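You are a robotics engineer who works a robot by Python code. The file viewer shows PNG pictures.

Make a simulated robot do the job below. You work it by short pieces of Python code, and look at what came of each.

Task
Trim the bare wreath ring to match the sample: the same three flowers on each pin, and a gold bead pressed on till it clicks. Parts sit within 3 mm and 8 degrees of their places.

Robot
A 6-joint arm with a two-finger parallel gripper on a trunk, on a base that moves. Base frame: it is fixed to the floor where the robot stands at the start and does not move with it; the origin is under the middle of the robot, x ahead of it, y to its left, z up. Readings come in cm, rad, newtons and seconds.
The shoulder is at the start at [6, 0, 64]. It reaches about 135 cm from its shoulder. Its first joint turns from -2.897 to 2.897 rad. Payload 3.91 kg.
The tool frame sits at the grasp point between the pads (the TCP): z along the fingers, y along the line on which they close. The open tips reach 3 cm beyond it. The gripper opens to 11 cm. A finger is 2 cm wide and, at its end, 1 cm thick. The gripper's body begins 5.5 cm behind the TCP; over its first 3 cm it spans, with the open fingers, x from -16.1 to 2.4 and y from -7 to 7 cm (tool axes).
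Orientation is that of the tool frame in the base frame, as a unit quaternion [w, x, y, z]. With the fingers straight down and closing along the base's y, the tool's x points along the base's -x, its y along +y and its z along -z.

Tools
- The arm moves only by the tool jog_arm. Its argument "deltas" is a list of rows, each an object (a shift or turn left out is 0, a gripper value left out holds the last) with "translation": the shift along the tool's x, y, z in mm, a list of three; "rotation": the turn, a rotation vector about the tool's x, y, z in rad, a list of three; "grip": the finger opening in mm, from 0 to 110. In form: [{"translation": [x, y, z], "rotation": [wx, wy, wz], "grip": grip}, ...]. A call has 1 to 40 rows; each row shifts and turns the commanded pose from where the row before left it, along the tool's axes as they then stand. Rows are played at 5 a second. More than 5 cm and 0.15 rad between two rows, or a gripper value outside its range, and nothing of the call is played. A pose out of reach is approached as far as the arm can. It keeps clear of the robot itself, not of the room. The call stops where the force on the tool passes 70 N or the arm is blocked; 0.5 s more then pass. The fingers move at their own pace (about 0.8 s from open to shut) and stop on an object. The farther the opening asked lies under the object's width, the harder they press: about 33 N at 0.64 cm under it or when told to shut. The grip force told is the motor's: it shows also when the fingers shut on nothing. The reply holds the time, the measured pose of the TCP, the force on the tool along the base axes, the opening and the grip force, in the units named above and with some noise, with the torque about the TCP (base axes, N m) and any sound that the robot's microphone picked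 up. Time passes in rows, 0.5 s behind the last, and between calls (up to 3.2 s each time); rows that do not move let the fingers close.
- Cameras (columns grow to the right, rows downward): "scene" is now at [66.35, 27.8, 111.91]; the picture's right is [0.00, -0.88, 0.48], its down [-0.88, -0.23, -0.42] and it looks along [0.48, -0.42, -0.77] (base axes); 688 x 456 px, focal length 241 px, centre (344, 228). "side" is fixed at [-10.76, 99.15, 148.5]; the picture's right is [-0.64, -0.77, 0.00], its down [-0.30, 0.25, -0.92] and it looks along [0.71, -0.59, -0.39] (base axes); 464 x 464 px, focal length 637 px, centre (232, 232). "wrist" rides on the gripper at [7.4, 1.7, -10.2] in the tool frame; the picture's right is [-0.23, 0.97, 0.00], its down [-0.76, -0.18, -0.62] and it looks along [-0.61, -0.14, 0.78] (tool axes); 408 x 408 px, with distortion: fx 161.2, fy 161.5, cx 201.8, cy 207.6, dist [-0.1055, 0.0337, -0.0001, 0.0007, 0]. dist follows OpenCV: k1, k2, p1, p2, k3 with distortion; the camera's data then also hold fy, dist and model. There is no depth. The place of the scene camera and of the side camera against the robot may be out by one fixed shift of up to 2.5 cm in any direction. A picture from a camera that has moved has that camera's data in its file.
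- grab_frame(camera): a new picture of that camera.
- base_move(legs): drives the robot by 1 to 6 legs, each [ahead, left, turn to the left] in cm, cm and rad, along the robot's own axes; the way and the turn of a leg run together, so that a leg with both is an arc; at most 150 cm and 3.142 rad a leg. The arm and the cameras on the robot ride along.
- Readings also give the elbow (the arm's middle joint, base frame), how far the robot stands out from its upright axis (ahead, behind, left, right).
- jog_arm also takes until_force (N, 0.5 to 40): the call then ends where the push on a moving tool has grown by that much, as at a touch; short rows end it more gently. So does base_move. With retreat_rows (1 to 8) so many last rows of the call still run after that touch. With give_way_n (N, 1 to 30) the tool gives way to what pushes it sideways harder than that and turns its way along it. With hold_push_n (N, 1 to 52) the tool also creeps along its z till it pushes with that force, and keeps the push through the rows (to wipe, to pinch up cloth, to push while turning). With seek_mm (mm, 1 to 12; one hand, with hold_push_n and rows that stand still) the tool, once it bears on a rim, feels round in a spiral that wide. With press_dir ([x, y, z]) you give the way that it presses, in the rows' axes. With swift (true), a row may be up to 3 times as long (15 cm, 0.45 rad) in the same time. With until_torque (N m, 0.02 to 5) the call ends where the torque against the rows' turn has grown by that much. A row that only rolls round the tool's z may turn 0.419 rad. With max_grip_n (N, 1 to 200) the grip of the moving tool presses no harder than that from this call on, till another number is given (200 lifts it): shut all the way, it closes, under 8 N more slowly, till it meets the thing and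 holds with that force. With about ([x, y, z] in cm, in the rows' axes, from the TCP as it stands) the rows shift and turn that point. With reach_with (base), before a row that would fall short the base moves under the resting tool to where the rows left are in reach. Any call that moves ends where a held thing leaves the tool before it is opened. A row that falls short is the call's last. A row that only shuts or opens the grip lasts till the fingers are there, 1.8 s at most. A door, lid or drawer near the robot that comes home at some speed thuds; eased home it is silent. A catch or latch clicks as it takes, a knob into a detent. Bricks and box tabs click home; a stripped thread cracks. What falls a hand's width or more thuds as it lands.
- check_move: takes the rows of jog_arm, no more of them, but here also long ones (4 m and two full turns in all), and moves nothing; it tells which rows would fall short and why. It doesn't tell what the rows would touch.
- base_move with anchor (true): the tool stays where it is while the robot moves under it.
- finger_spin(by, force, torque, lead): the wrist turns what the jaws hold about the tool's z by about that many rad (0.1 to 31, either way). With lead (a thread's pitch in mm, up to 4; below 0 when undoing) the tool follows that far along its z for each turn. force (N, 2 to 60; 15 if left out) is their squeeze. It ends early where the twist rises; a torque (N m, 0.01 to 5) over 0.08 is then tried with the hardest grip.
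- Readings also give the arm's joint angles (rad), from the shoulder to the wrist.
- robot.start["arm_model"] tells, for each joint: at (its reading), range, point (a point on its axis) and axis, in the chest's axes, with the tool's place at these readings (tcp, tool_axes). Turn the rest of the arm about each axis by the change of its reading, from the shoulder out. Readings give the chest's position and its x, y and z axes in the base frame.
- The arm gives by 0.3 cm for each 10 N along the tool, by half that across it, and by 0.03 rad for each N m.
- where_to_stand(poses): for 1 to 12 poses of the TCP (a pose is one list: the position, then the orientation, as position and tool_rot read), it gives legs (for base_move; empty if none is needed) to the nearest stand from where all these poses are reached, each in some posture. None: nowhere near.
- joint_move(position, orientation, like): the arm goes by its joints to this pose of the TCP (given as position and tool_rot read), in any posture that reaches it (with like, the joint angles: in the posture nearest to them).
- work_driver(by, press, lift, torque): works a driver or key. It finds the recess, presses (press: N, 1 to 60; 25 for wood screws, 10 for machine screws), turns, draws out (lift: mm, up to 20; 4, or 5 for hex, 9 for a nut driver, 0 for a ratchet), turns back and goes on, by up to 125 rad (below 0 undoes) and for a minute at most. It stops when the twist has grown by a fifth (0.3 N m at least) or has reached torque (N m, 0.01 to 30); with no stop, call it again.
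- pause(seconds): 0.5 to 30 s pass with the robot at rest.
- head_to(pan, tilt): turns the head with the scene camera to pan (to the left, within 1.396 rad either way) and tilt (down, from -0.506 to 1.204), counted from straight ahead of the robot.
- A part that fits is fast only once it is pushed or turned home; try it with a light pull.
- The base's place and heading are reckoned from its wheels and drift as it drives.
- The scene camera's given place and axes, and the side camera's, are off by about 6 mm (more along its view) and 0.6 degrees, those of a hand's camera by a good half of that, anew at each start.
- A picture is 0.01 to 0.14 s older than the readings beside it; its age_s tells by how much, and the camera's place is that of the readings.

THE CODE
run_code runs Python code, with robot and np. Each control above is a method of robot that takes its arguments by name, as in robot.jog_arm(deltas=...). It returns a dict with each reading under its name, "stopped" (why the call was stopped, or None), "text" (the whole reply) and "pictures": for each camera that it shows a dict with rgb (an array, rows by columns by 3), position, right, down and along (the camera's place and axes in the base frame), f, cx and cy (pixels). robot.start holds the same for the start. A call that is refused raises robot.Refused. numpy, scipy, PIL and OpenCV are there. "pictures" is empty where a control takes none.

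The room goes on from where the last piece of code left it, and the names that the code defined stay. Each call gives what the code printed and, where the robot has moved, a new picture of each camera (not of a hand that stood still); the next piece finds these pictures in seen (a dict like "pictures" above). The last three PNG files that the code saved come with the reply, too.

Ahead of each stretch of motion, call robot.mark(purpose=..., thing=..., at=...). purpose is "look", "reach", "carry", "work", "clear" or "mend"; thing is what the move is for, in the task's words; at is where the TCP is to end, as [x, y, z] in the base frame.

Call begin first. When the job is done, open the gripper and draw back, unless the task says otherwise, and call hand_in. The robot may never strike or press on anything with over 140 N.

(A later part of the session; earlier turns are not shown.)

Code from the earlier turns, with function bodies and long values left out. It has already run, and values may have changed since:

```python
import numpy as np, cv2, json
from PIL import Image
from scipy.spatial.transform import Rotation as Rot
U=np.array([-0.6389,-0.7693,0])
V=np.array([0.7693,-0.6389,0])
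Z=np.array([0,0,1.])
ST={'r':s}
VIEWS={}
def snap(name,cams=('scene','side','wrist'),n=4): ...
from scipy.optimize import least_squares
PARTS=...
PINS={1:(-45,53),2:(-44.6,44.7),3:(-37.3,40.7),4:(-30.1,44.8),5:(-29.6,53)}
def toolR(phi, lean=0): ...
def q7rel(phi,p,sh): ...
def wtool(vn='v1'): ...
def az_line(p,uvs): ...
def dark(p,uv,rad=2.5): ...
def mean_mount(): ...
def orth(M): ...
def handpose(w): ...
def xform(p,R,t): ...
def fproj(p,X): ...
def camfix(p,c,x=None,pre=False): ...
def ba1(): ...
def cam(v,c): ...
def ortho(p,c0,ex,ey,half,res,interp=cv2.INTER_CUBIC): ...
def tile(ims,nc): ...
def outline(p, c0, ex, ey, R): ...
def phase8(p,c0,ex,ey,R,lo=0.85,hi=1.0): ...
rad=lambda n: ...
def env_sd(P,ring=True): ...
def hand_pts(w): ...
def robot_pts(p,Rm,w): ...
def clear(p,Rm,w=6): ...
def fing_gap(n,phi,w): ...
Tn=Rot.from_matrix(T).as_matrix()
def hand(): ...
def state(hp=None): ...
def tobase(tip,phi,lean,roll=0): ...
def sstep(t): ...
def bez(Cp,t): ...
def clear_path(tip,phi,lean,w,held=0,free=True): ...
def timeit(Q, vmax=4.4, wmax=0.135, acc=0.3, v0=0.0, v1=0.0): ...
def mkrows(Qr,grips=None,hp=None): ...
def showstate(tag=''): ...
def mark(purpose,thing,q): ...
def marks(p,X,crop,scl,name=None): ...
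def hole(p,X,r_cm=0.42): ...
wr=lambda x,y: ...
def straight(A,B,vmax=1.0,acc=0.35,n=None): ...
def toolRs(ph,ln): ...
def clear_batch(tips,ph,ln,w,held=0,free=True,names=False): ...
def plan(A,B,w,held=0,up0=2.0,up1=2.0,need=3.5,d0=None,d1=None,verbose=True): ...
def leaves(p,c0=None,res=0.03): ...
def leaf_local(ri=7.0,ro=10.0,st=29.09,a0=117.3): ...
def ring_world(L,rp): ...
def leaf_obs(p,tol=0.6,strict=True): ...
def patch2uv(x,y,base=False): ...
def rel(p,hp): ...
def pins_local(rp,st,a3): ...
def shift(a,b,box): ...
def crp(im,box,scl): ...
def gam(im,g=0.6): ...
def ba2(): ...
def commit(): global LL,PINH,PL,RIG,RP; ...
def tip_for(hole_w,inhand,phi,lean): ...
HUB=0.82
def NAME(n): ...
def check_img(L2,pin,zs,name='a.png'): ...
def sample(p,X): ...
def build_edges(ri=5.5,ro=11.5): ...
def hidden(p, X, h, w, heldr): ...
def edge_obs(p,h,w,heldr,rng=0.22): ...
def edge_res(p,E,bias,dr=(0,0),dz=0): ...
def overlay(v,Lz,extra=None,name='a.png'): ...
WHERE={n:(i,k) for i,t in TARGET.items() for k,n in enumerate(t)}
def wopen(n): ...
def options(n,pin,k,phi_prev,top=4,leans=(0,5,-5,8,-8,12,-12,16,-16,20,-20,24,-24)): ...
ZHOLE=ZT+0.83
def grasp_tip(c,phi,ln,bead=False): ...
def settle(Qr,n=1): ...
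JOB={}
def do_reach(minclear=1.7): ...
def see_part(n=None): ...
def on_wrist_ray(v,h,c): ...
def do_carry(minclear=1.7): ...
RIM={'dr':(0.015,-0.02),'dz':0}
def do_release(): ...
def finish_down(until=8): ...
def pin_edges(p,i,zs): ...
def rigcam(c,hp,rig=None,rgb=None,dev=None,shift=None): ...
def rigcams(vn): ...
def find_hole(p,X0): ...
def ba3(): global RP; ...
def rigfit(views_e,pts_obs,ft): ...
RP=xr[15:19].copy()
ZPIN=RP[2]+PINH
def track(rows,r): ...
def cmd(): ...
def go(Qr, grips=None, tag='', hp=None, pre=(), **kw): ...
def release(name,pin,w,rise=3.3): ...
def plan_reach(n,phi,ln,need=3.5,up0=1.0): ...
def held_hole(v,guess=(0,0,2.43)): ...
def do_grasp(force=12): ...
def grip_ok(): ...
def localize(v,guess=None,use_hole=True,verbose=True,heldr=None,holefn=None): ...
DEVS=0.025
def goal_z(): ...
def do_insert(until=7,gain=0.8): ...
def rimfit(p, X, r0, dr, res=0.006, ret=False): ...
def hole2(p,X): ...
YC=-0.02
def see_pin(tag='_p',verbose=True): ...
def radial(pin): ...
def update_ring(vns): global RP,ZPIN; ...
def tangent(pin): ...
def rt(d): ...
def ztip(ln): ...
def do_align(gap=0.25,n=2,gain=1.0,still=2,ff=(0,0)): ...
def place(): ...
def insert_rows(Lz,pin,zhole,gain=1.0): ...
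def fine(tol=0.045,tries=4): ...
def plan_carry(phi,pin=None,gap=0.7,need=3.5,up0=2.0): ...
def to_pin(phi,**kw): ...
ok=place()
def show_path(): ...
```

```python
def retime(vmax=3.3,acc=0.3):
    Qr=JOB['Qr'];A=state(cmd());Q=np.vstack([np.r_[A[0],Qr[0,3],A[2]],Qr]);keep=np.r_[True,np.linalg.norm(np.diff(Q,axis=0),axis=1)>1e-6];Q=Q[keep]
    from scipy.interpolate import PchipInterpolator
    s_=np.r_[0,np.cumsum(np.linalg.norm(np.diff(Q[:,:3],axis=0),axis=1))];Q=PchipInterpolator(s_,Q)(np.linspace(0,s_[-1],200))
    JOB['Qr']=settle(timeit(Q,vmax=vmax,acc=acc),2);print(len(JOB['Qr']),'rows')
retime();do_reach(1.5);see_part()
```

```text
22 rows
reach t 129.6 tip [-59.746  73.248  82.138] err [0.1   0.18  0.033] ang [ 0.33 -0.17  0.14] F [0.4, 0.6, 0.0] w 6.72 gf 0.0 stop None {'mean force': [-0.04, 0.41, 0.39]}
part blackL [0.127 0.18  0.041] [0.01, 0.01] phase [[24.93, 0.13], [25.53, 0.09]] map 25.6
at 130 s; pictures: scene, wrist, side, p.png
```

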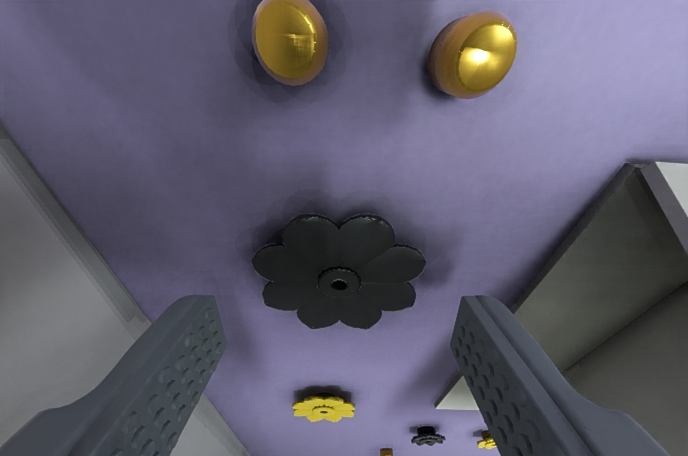

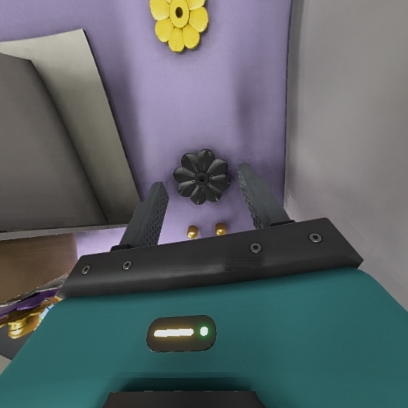

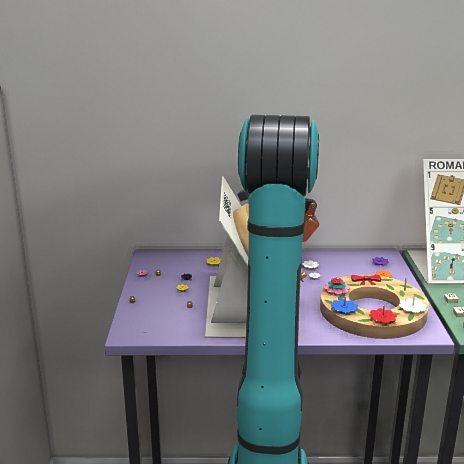

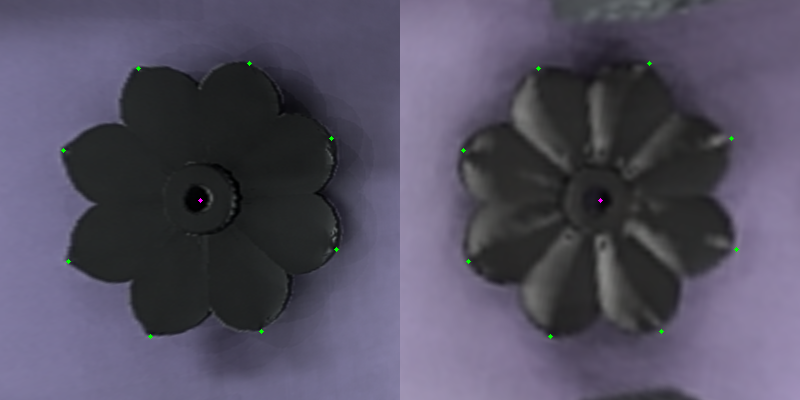

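```python
def do_grasp(force=12):
    n=JOB['n'];bead=n.startswith('bead');c=JOB['c'];assert np.linalg.norm(c[:2]-PARTS[n])<0.45 and abs(c[2]-ZHOLE)<0.3 and max(JOB['e'])<0.12
    A=state(JOB['h']);phi=JOB['phi']
    if not bead:
        d=(JOB['ph']+22.5-np.degrees(phi)+22.5)%45-22.5;assert abs(d)<5;phi+=np.radians(d)
    dev=A[0][2]-(c[2]-ZHOLE)-JOB['Qr'][-1,2]   # how far the hand still stands above its aim
    dz=np.array([0,0,c[2]-ZHOLE]);g=grasp_tip(c,phi,A[2],bead)+dz
    Qr=settle(straight(A,(g+[0,0,np.clip(0.7*dev,-0.05,0.2)],phi,A[2]),vmax=0.8),1)
    r=go(np.vstack([Qr,Qr[-1]]),[None]*len(Qr)+[0],'grasp',hp=JOB['h'],max_grip_n=force);assert r['stopped'] is None
    v=snap(n+'_g',('scene','wrist'),3)
    JOB['inhand']=toolR(phi,A[2]).T@(c-g)+[0,0,3]
    if not bead: (X,e),uv=held_hole(v,JOB['inhand']);print('held',X,e,'expected',JOB['inhand']);JOB['inhand']=X
    Image.fromarray(np.hstack([crp(gam(v['scene']['rgb'],.8),(200,236,490,456),2.6),crp(gam(v['wrist']['rgb'],.8),(140,135,262,235),5.72)])).save('g.png')
do_grasp();grip_ok();plan_carry(-67.5);retime();JOB['w0']=JOB['w'];show_path()
```

```text
grasp t 132.4 tip [-59.685  73.107  80.345] err [ 0.034 -0.142 -0.092] ang [-0.01  0.19  0.2 ] F [-0.7, 0.0, 1.3] w 5.32 gf 9.5 stop None {'mean force': [-0.17, 0.13, 0.64]}
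held [-0.005 -0.01   2.74 ] [0.02, 0.02] expected [ 0.013 -0.02   2.605]
plan: L 43 ends 1.8 5.9 min 1.8 body-board at 0 mid 3.5 all 1.3 body-board top 95.2
17 rows; every row is in reach
21 rows
[-59.7  73.1  81. ] [-88.  13.] 1.4 body-board
[-59.7  73.1  82.4] [-88.  13.] 1.8 body-board
[-59.1  72.8  84.7] [-87.  13.] 1.9 fing-board
[-57.5  71.8  87.1] [-87.  13.] 1.6 fing-board
[-55.4  70.5  89. ] [-86.  13.] 3.1 fing-sring
[-53.1  69.1  90.7] [-84.  13.] 3.1 fing-sflow
[-50.7  67.5  92.1] [-82.  13.] 3.7 fing-sflow
[-48.2  66.   93.3] [-80.  13.] 5.7 fing-sflow
[-45.7  64.3  94.2] [-78.  13.] 8.3 fing-sflow
[-43.1  62.6  94.8] [-76.  13.] 10.7 head-instr
[-40.4  60.9  95.1] [-73.  13.] 9.5 head-instr
[-37.8  59.2  95.1] [-72.  13.] 8.8 head-instr
[-35.1  57.5  94.7] [-70.  13.] 8.6 head-instr
[-32.6  55.9  93.7] [-69.  13.] 8.5 head-instr
[-30.6  54.5  92.1] [-68.  13.] 8.1 head-instr
[-29.5  53.8  90.2] [-67.  13.] 7.7 head-instr
[-29.2  53.6  88.6] [-67.  13.] 7.0 head-instr
[-29.2  53.6  87.5] [-67.  13.] 6.4 head-instr
[-29.2  53.6  87.1] [-67.  13.] 6.2 head-instr
[-29.2  53.6  87.1] [-67.  13.] 6.2 head-instr
[-29.2  53.6  87.1] [-67.  13.] 6.2 head-instr
at 132 s; pictures: scene, wrist, side, g.png
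```

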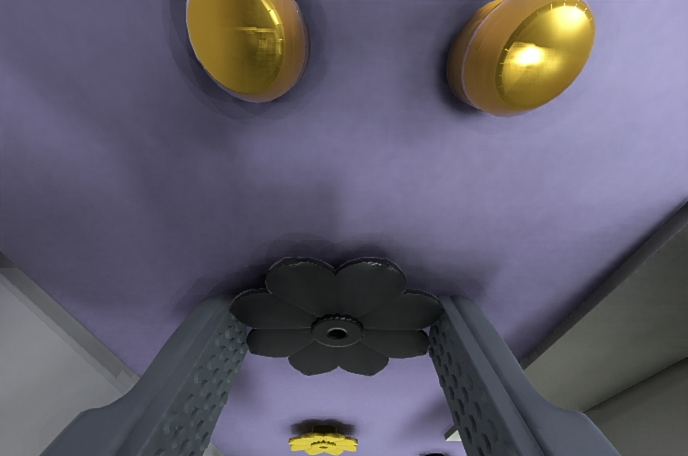

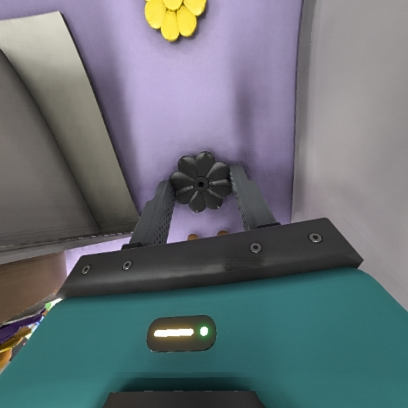

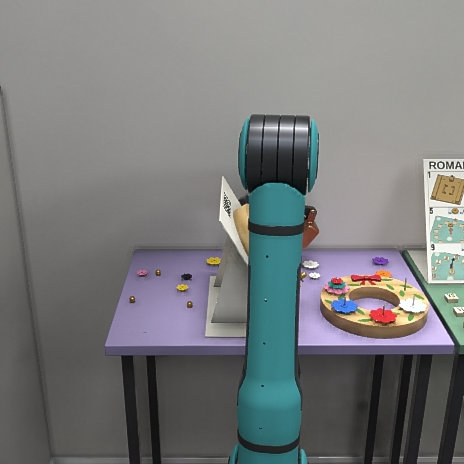

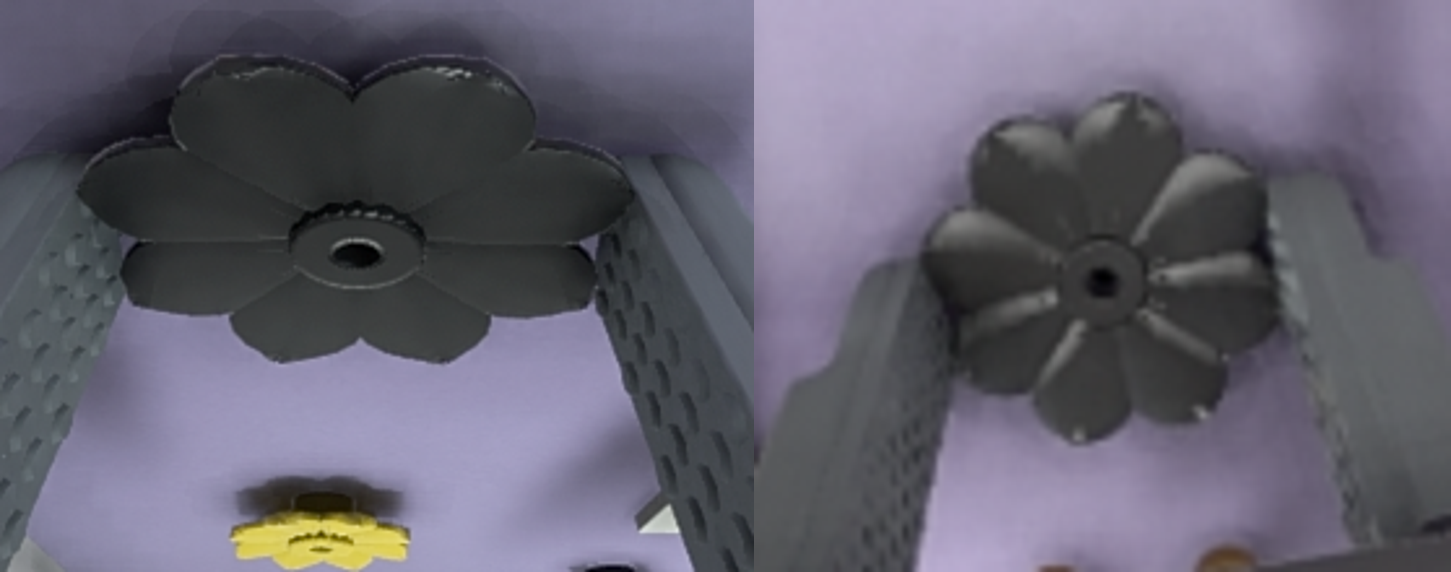

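```python
do_carry(1.2);see_pin();do_align(gap=0.22,ff=(0.035,0.07))
```

```text
carry t 136.8 tip [-29.329  53.656  87.131] err [-0.119  0.036  0.005] ang [-0.01 -0.17 -0.1 ] F [-0.8, -0.7, 0.7] w 5.32 gf 10.0 stop None {'mean force': [0.31, 0.0, -0.24]}
loc: d [ 0.067  0.036 -0.039] mrad [ 4.9 -0.6  0.1] dev [ 0.003 -0.041  0.03 ] in hand [ 0.012 -0.017  2.968] fit [(111, 0.42), (181, 0.55), array([1.4, 0.1]), array([ 4.5, -0. ])]
hole-pin [-0.234  0.058  0.45 ]
align t 137.6 tip [-29.028  53.557  86.777] err [-0.064 -0.051 -0.087] ang [ 0.01 -0.23 -0.09] F [0.0, 0.1, 0.7] w 5.32 gf 9.5 stop None {'mean force': [-0.11, -0.02, -0.48]}
hole-pin [0.321 0.05  0.371]
   rad,tan,z asked [ 0.143  0.285 -0.23 ] got [ 0.355  0.426 -0.079] left [0.247 0.211 0.371]
at 138 s; pictures: scene, wrist, side, a.png
```

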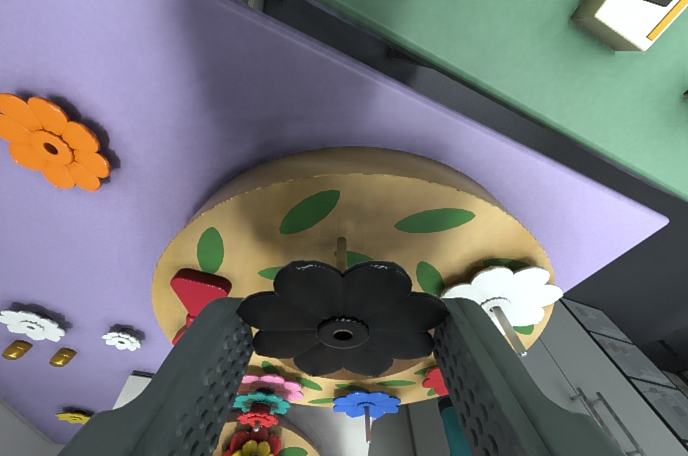

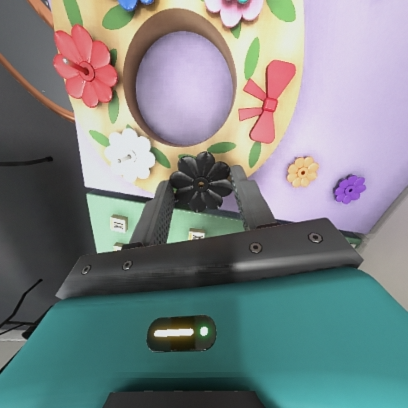

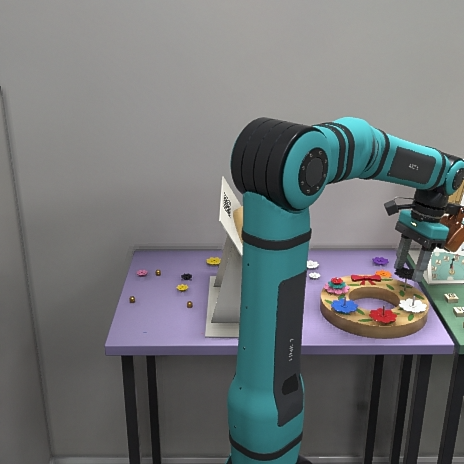

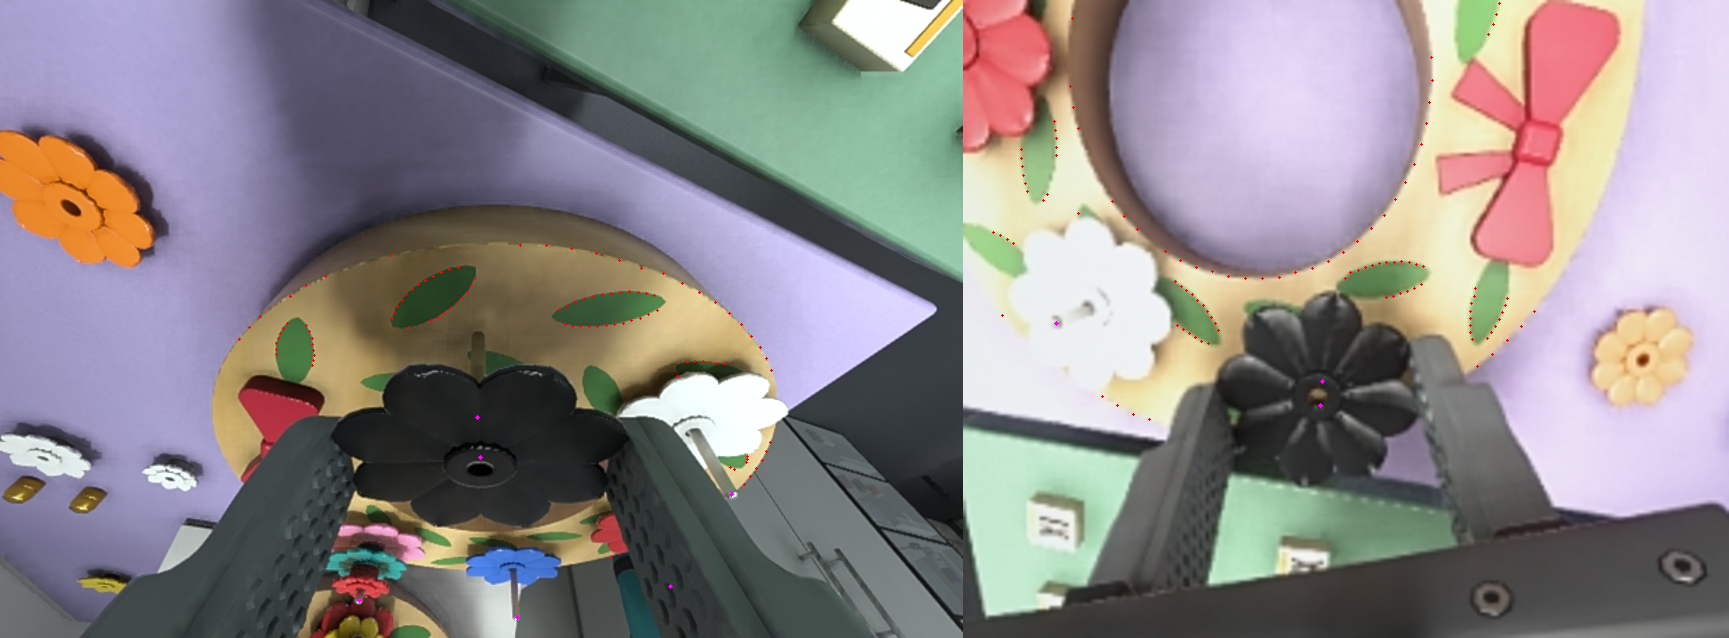

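```python
def hole3(p,X):
    q0=fproj(p,X)[0]
    if 'dist' in p:
        uv=hole(p,X);return uv if np.linalg.norm(uv-q0)<0.7 else None
    uv=fproj(p,rimfit(p,X,0.26,0.1))[0];ub=hole(p,X)
    if np.linalg.norm(ub-uv)<0.9: uv=(uv+ub)/2
    return uv if np.linalg.norm(uv-q0)<3 else None
src_prior=[0.3,0.01,0.3]
def localize(v,guess=None,use_hole=True,verbose=True,heldr=None,holefn=None,gsig=(.3,.01,.3)):
    h0=handpose(v['wrist']);x=np.zeros(14);x[9:12]=guess if guess is not None else (0,0,2.5);x[10]=YC;g0=x[9:12].copy();w=v['r']['grip_width']
    if heldr is None: heldr=w/2*1.09 if v['r']['grasp_force']>2 else 0
    def cams(x):
        h=(h0[0]+x[:3],Rot.from_rotvec(x[3:6])*h0[1]);return h,[rigcam(c,h,rgb=v[c]['rgb'],dev=x[6:9]) for c in('scene','wrist')]
    for it,rng in enumerate((0.45,0.3,0.2,0.15)):
        h,cs=cams(x);Es=[edge_obs(p,h,w,heldr,rng) for p in cs]
        uv=[(holefn or hole)(p,h[0]+h[1].apply(x[9:12])) for p in cs] if use_hole and it>1 else None
        def res(x,det=False):
            h,cs=cams(x);r=[];d=[]
            for j,(p,E) in enumerate(zip(cs,Es)):
                e=edge_res(p,E,x[12+j],**RIM);r.append(e);d.append((len(e),round(float(np.median(np.abs(e))*1.48),2)))
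            if uv is not None:
                for p,q,sg in zip(cs,uv,(0.5,0.25)):
                    if q is not None: r.append((fproj(p,h[0]+h[1].apply(x[9:12]))[0]-q)/sg);d.append(r[-1].round(1))
                    else: d.append(None)
            if det: return d
            return np.concatenate(r+[x[:9]/np.r_[.2,.2,.1,[.003]*3,[DEVS]*3],(x[9:12]-g0)/np.array(gsig),x[12:]/.3])
        o=least_squares(res,x,loss='cauchy' if it>1 else 'soft_l1',f_scale=1.5,x_scale=np.r_[[.1]*3,[.003]*3,[.05]*3,[.1]*3,.2,.2],max_nfev=25);x=o.x
    h,cs=cams(x);Hw=Tn@(h[0]+h[1].apply(x[9:12]))
    if verbose: print('loc: d',Tn@x[:3],'mrad',(x[3:6]*1000).round(1),'dev',x[6:9],'in hand',x[9:12],'fit',res(x,True))
    return {'h':h,'cs':cs,'hole':Hw,'inhand':x[9:12].copy(),'h0':h0,'Es':Es,'x':x,'uv':uv}
def see_pin(tag='_p',verbose=True):
    n=JOB['n'];v=snap(n+tag,('scene','wrist'),4);Lz=localize(v,JOB['inhand'],holefn=hole3,verbose=verbose,gsig=(.03,.01,.03));JOB['Lz']=Lz;JOB['inhand']=Lz['inhand']
    assert Lz['uv'][0] is not None,'hole not found in the head picture'
    off=Lz['hole']-[*PINS[JOB['pin']],ZPIN+HUB];print('hole-pin',off);JOB['off']=off;overlay(v,Lz)
JOB['inhand']=np.array([-0.005,YC,2.74]);see_pin('_a')
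Image.fromarray(np.hstack([crp(gam(VIEWS['blackL'+t]['wrist']['rgb'],.7),(160,145,245,225),8) for t in('_g','_a')])).save('b.png')
```

```text
loc: d [0.03  0.007 0.062] mrad [ 2.3 -0.  -0.1] dev [-0.    -0.028  0.033] in hand [-0.005 -0.02   2.74 ] fit [(103, 0.47), (173, 0.48), None, None]
Traceback (most recent call last):
  File "code70", line 36, in <module>
    JOB['inhand']=np.array([-0.005,YC,2.74]);see_pin('_a')
                                             ~~~~~~~^^^^^^
  File "code70", line 34, in see_pin
    assert Lz['uv'][0] is not None,'hole not found in the head picture'
           ^^^^^^^^^^^^^^^^^^^^^^^
AssertionError: hole not found in the head picture
at 138 s; pictures: none, as the robot has not moved
```

```python
rowsI=[]
for t in('_g','_p','_a'):
    vn='blackL'+t;v=VIEWS[vn];h=handpose(v['wrist']);cs=rigcams(vn);X=h[0]+h[1].apply([-0.005,YC,2.74]);ims=[]
    for p,crop,scl in zip(cs,((225,245,460,390),(160,145,245,225)),(3.3,3.3*145/80)):
        p=dict(p);p['rgb']=gam(p['rgb'],.6);ims.append(marks(p,np.array([X]),crop,scl)[:478])
    rowsI.append(np.hstack(ims))
Image.fromarray(np.vstack(rowsI)).save('b.png')
```

```text
at 138 s; pictures: b.png
```

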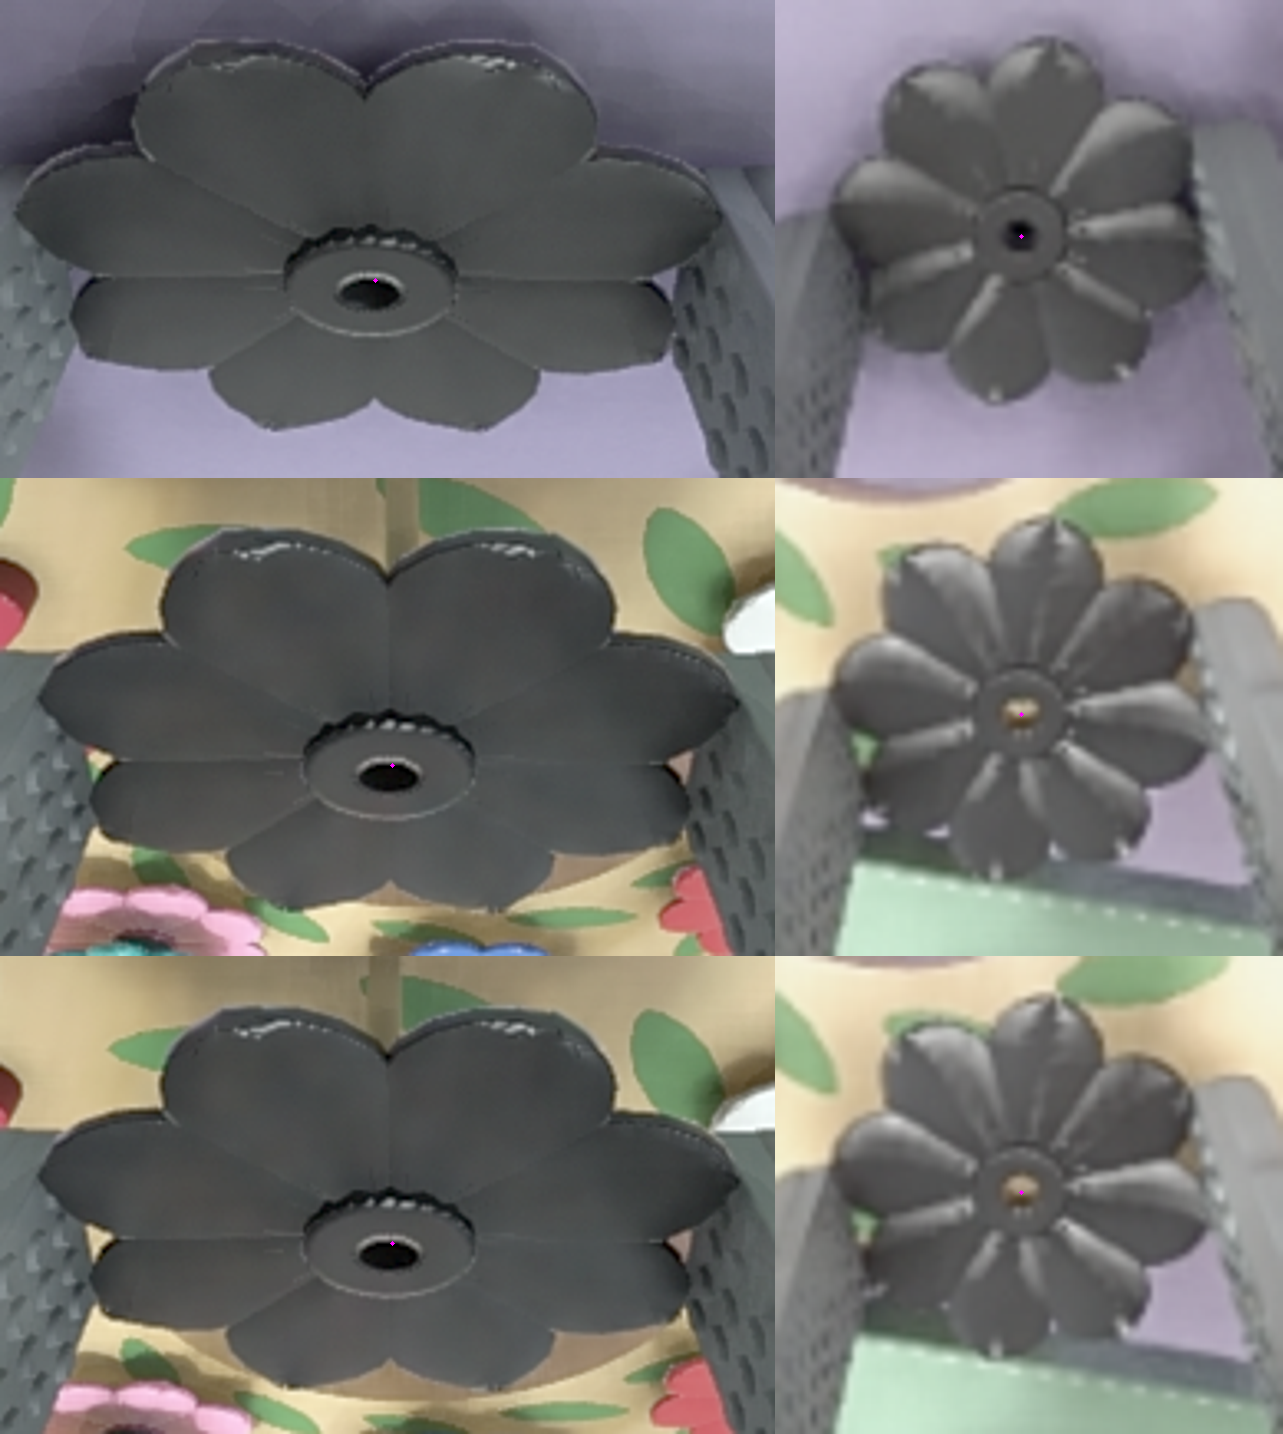

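```python
def find_hole(p,X0):
    im=ortho(p,X0,U,V,0.72,0.02,cv2.INTER_LINEAR).astype(float).max(2);g=cv2.GaussianBlur(im,(0,0),7)-cv2.GaussianBlur(im,(0,0),16);g=g[13:-13,13:-13]
    j,i=np.unravel_index(g.argmin(),g.shape);k=(g.shape[0]-1)/2;X1=X0+(i-k)*.02*U-(j-k)*.02*V
    if 'dist' in p: return hole(p,X1)
    X2=rimfit(p,X1,0.26,0.1);uv=fproj(p,X2)[0];ub=hole(p,X2)
    return (uv+ub)/2 if np.linalg.norm(ub-uv)<0.9 else uv
(X,e),uv=held_hole(VIEWS['blackL_g'],(0.013,YC,2.6));print(X,e,uv)
JOB['inhand']=X;see_pin('_a');print(rt(JOB['off']))
```

```text
[0.057 0.001 2.633] [0.01, 0.01] [array([336.664, 334.05 ]), array([200.492, 183.923])]
loc: d [0.035 0.005 0.055] mrad [ 2.7 -0.4 -0.2] dev [ 0.001 -0.027  0.026] in hand [ 0.035 -0.022  2.66 ] fit [(103, 0.5), (177, 0.5), array([-0.2,  0.4]), None]
hole-pin [ 0.086 -0.056  0.496]
[0.014 0.101 0.496]
at 138 s; pictures: a.png
```

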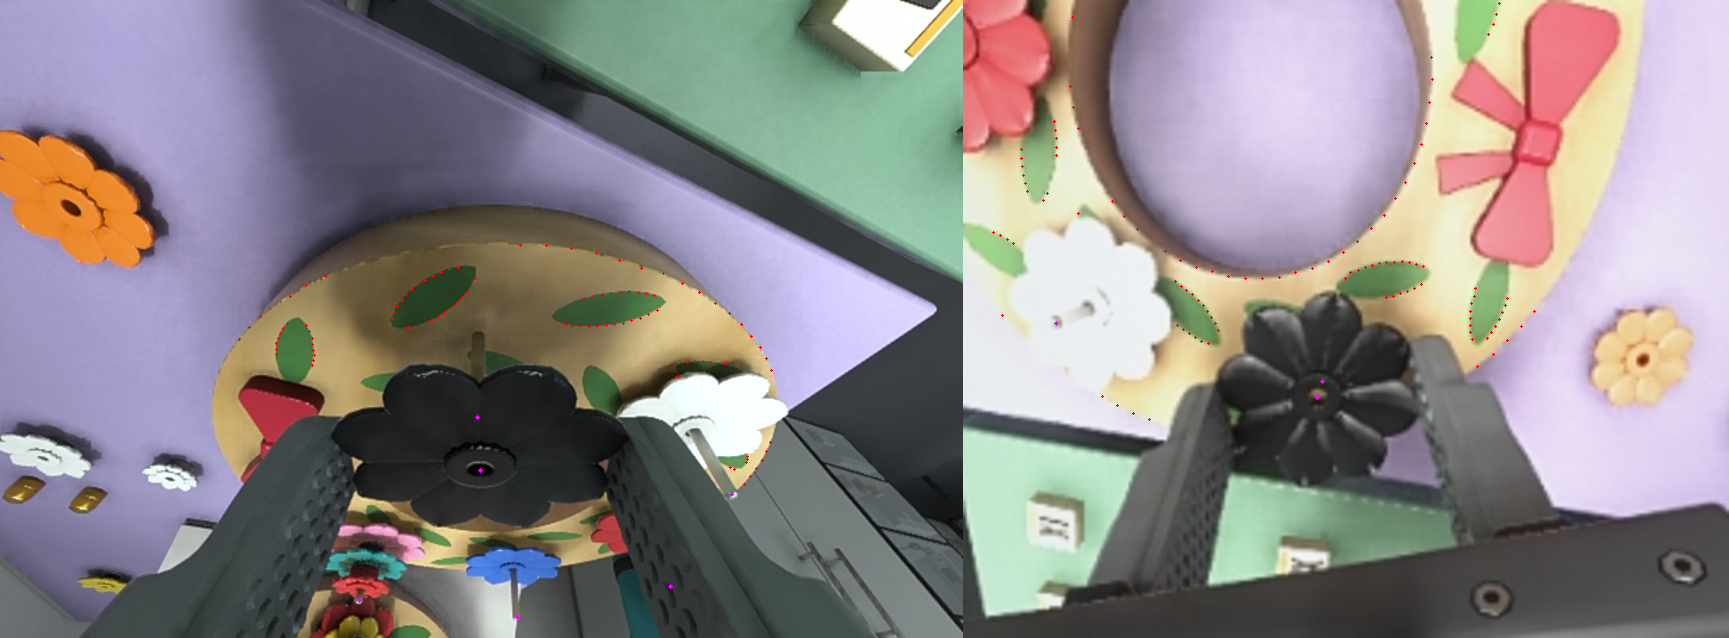

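```python
JOB['wuv']=uv[1]
def hole3(p,X):
    q0=fproj(p,X)[0]
    if 'dist' in p:
        uv=hole(p,X);return uv if np.linalg.norm(uv-JOB['wuv'])<0.5 else JOB['wuv']
    uv=fproj(p,rimfit(p,X,0.26,0.1))[0];ub=hole(p,X)
    if np.linalg.norm(ub-uv)<0.9: uv=(uv+ub)/2
    return uv if np.linalg.norm(uv-q0)<3 else None
_dg=do_grasp
def do_grasp(force=12):
    _dg(force)
    if not JOB['n'].startswith('bead'): JOB['wuv']=held_hole(VIEWS[JOB['n']+'_g'],JOB['inhand'])[1][1]
def place(until=7):
    ok=fine()
    if ok: ok=do_insert(until);print(ok)
    if ok: do_release()
    return ok
see_pin('_a');place(5)
```

```text
loc: d [0.03  0.006 0.062] mrad [ 2.3 -0.1 -0.1] dev [-0.001 -0.028  0.032] in hand [ 0.018 -0.021  2.646] fit [(103, 0.44), (177, 0.48), array([-0.3, -0.1]), array([-0.3, -0.5])]
hole-pin [ 0.1   -0.047  0.511]
align t 138.4 tip [-29.081  53.525  86.544] err [ 0.003 -0.071 -0.047] ang [-0.01 -0.06 -0.03] F [0.8, -0.3, 0.0] w 5.32 gf 9.8 stop None {'mean force': [0.16, 0.1, -0.23]}
hole-pin [ 0.103 -0.033  0.257]
   rad,tan,z asked [-0.023 -0.085 -0.249] got [ 0.013 -0.006 -0.254] left [0.042 0.1   0.257]
align t 139.0 tip [-29.119  53.58   86.381] err [-0.047 -0.022 -0.18 ] ang [-0.03 -0.06 -0.15] F [0.4, 0.4, -1.0] w 5.32 gf 9.4 stop None {'mean force': [-0.08, 0.3, -0.32]}
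hole-pin [ 0.035 -0.041  0.134]
   rad,tan,z asked [-0.034 -0.08  -0.046] got [-0.051 -0.047 -0.123] left [-0.009  0.053  0.134]
align t 139.7 tip [-29.119  53.581  86.381] err [-0.037 -0.021 -0.124] ang [-0.03 -0.05 -0.15] F [-0.6, 0.1, 0.1] w 5.32 gf 10.0 stop None {'mean force': [-0.03, -0.17, -0.53]}
hole-pin [ 0.033 -0.043  0.13 ]
   rad,tan,z asked [ 0.007 -0.042  0.012] got [-0.002  0.    -0.005] left [-0.011  0.054  0.13 ]
align t 140.4 tip [-29.096  53.413  86.537] err [-0.015 -0.189  0.031] ang [-0.06 -0.08 -0.03] F [0.1, 0.2, 0.4] w 5.32 gf 9.3 stop None {'mean force': [-0.16, -0.28, -0.32]}
hole-pin [-0.016 -0.046  0.213]
   rad,tan,z asked [ 0.009 -0.043  0.016] got [-0.034 -0.035  0.083] left [-0.046  0.018  0.213]
insert t 143.0 tip [-29.079  53.686  83.429] err [ 0.01   0.082 -0.037] ang [-0.04 -0.17 -0.21] F [-0.1, -0.2, 2.0] w 5.32 gf 9.3 stop None 
loc: d [-0.057 -0.031 -0.025] mrad [2.6 2.5 0.1] dev [ 0.019 -0.014  0.051] in hand [ 0.03 -0.02  2.68] fit [(154, 0.93), (132, 0.59)]
hole-goal [-0.052  0.033 -0.06 ]
True
release t 144.8 tip [-29.201  53.539  86.734] err [-0.095 -0.08   0.031] ang [ 0.08  0.02 -0.01] F [0.2, -0.6, -0.5] w 6.61 gf 0.0 stop None 
loc: d [-0.014  0.045  0.013] mrad [-0.2  1.  -1.2] dev [-0.002 -0.034  0.053] in hand [-0.   -0.02  2.5 ] fit [(243, 0.65), (185, 0.56)]
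phase [[0.4, 0.12], [44.74, 0.1]]
at 145 s; pictures: scene, wrist, side, g.png, a.png
```

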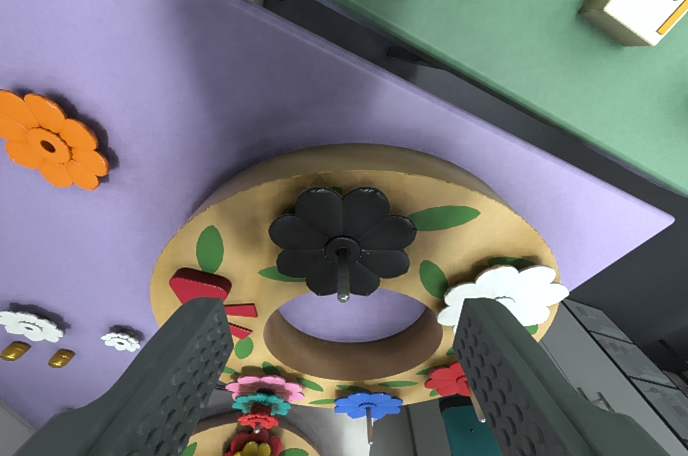

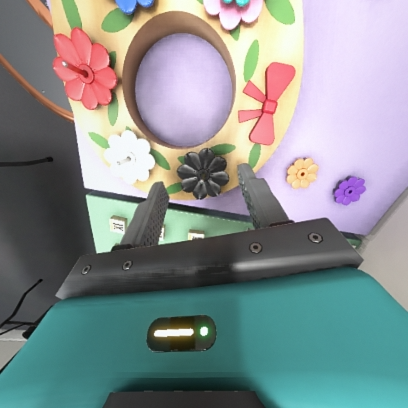

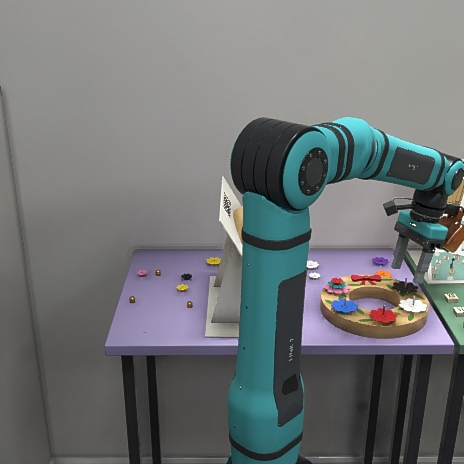

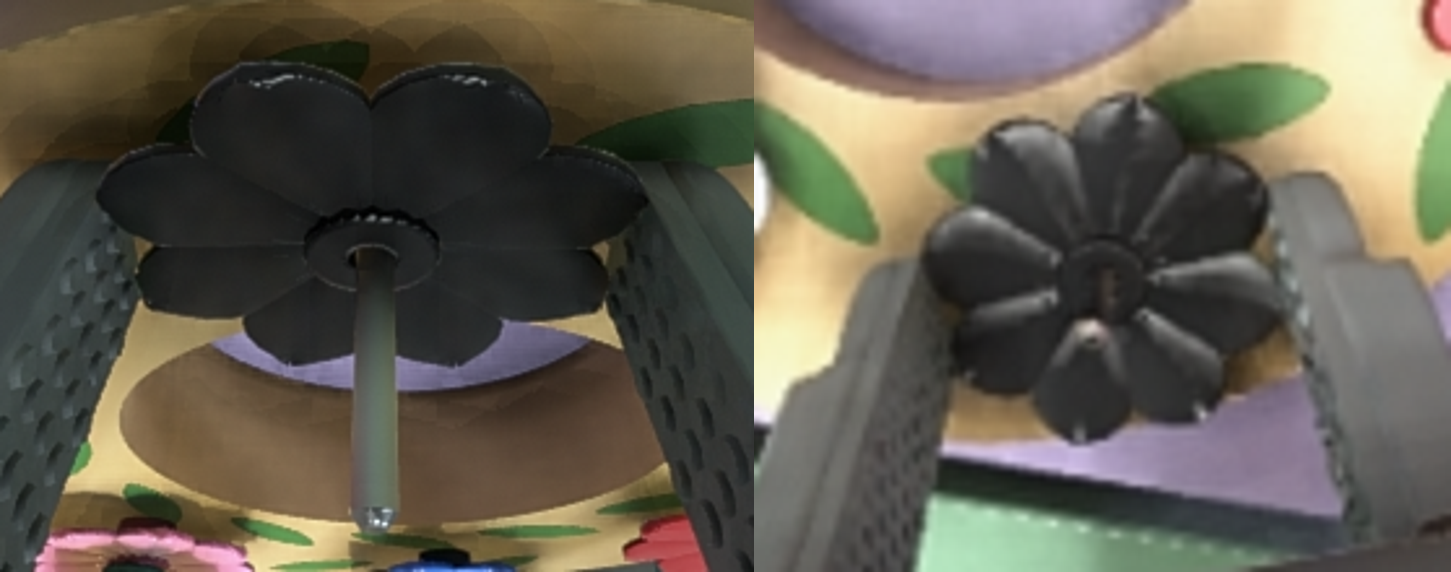

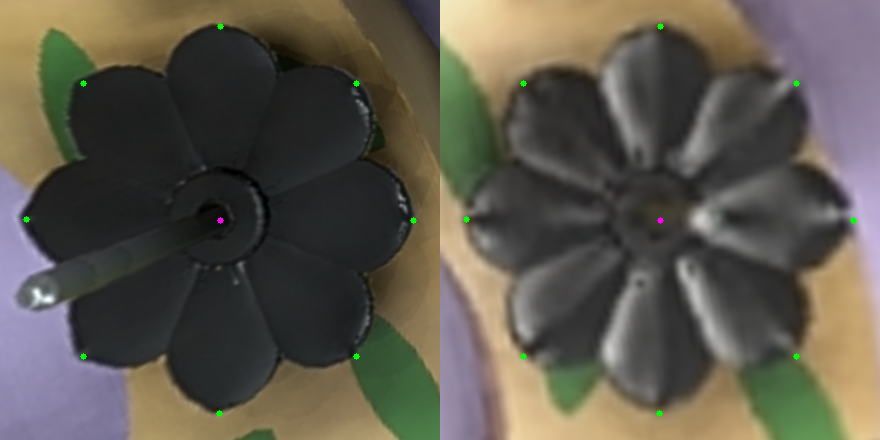

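```python
def fine(tol=0.056,tries=4):
    for k in range(tries):
        if np.linalg.norm(JOB['off'][:2])<tol and JOB['off'][2]<0.4: return True
        do_align(gap=min(0.22,max(0.17,JOB['off'][2])),n=1,gain=0.9,still=2)
    return np.linalg.norm(JOB['off'][:2])<tol*1.2
print(*options('whiteM',*WHERE['whiteM'],state()[1],3),sep='\n')
plan_reach('whiteM',-75.1,0);do_reach();see_part()
```

```text
(0.32, -75.1, 0.0, -90.0, 3.6, 'head-wall', 3.4)
(0.53, -75.1, 0.0, -45.0, 3.6, 'head-wall', 4.4)
(0.94, -75.1, 0.0, -135.0, 3.6, 'head-wall', 4.2)
plan: L 32 ends 2.4 3.6 min 2.4 fing-ring at 0 mid 7.0 all 3.6 head-wall top 92.9
14 rows; every row is in reach
reach t 147.9 tip [-48.085  71.426  81.958] err [-0.116 -0.039 -0.082] ang [ 0.2   0.21 -0.17] F [1.2, -0.2, -0.6] w 5.39 gf 0.1 stop None {'mean force': [-0.27, -0.5, 0.13]}
part whiteM [ 0.076  0.092 -0.011] [0.0, 0.0] phase [[37.29, 0.21], [37.02, 0.13]] map 37.4
at 148 s; pictures: scene, wrist, side, p.png
```

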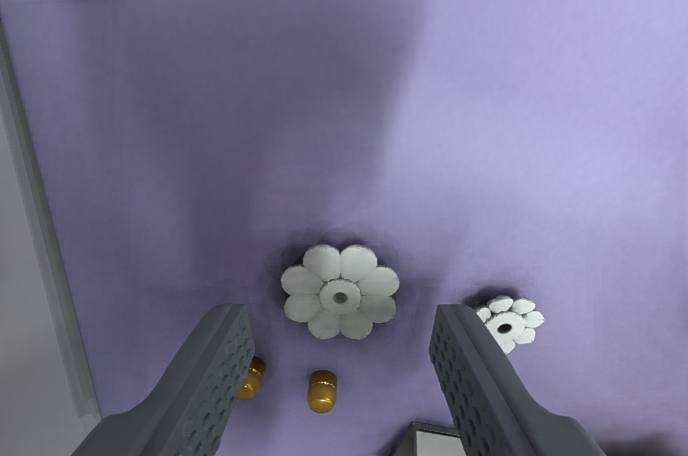

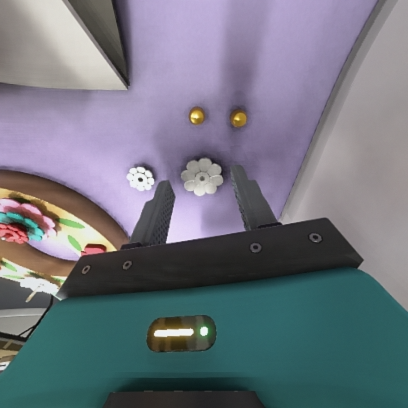

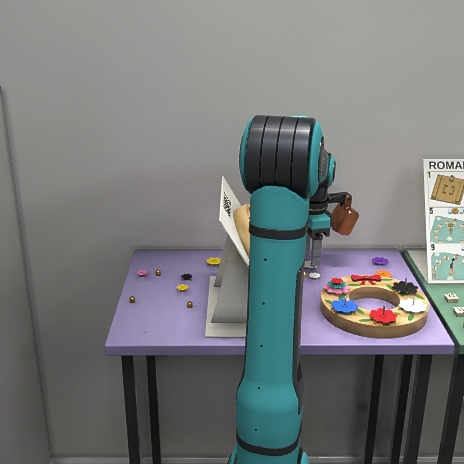

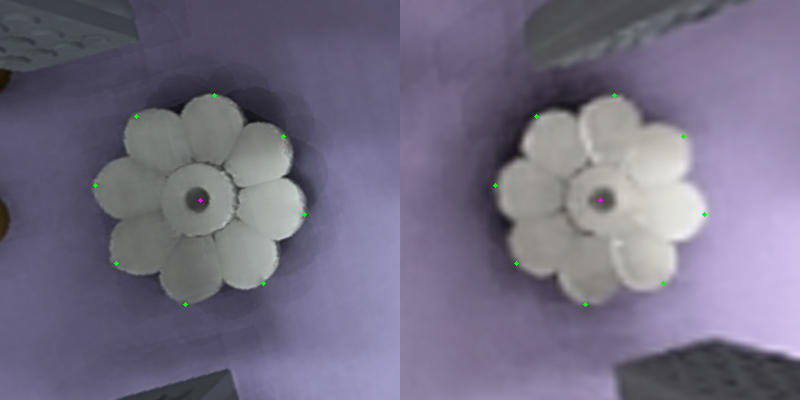

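```python
def to_pin(phi,**kw):
    do_grasp();grip_ok();plan_carry(phi,**kw);do_carry();see_pin();do_align(gap=0.22,ff=(0.03,0.05))
to_pin(-45)
```

```text
grasp t 151.2 tip [-47.848  71.791  80.398] err [0.047 0.234 0.118] ang [-0.24 -0.13 -0.06] F [0.9, 0.3, 0.0] w 3.85 gf 10.3 stop None {'mean force': [0.07, -0.14, -0.06]}
held [ 0.033 -0.009  2.548] [0.02, 0.02] expected [ 0.   -0.02  2.55]
plan: L 33 ends 3.3 5.0 min 3.3 fing-table at 0 mid 4.3 all 3.5 head-wall top 93.6
15 rows; every row is in reach
carry t 154.3 tip [-44.063  45.334  86.924] err [-0.079 -0.042 -0.002] ang [ 0.1   0.03 -0.08] F [0.3, 1.1, 0.4] w 3.85 gf 10.0 stop None {'mean force': [-0.11, -0.47, 0.19]}
loc: d [0.026 0.006 0.054] mrad [ 1.7 -0.3 -1.9] dev [ 0.004 -0.01   0.005] in hand [ 0.042 -0.019  2.541] fit [(160, 0.45), (78, 0.53), array([ 0.4, -0.1]), array([ 0.5, -0. ])]
hole-pin [-0.166 -0.043  0.759]
align t 155.2 tip [-43.799  45.403  86.471] err [0.017 0.023 0.032] ang [ 0.06 -0.01 -0.14] F [-0.2, -0.2, -0.4] w 3.85 gf 9.7 stop None {'mean force': [-0.13, 0.1, -0.7]}
hole-pin [ 0.154 -0.048  0.23 ]
   rad,tan,z asked [ 0.152  0.172 -0.539] got [ 0.16   0.278 -0.529] left [0.037 0.157 0.23 ]
at 155 s; pictures: scene, wrist, side, g.png, a.png
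```

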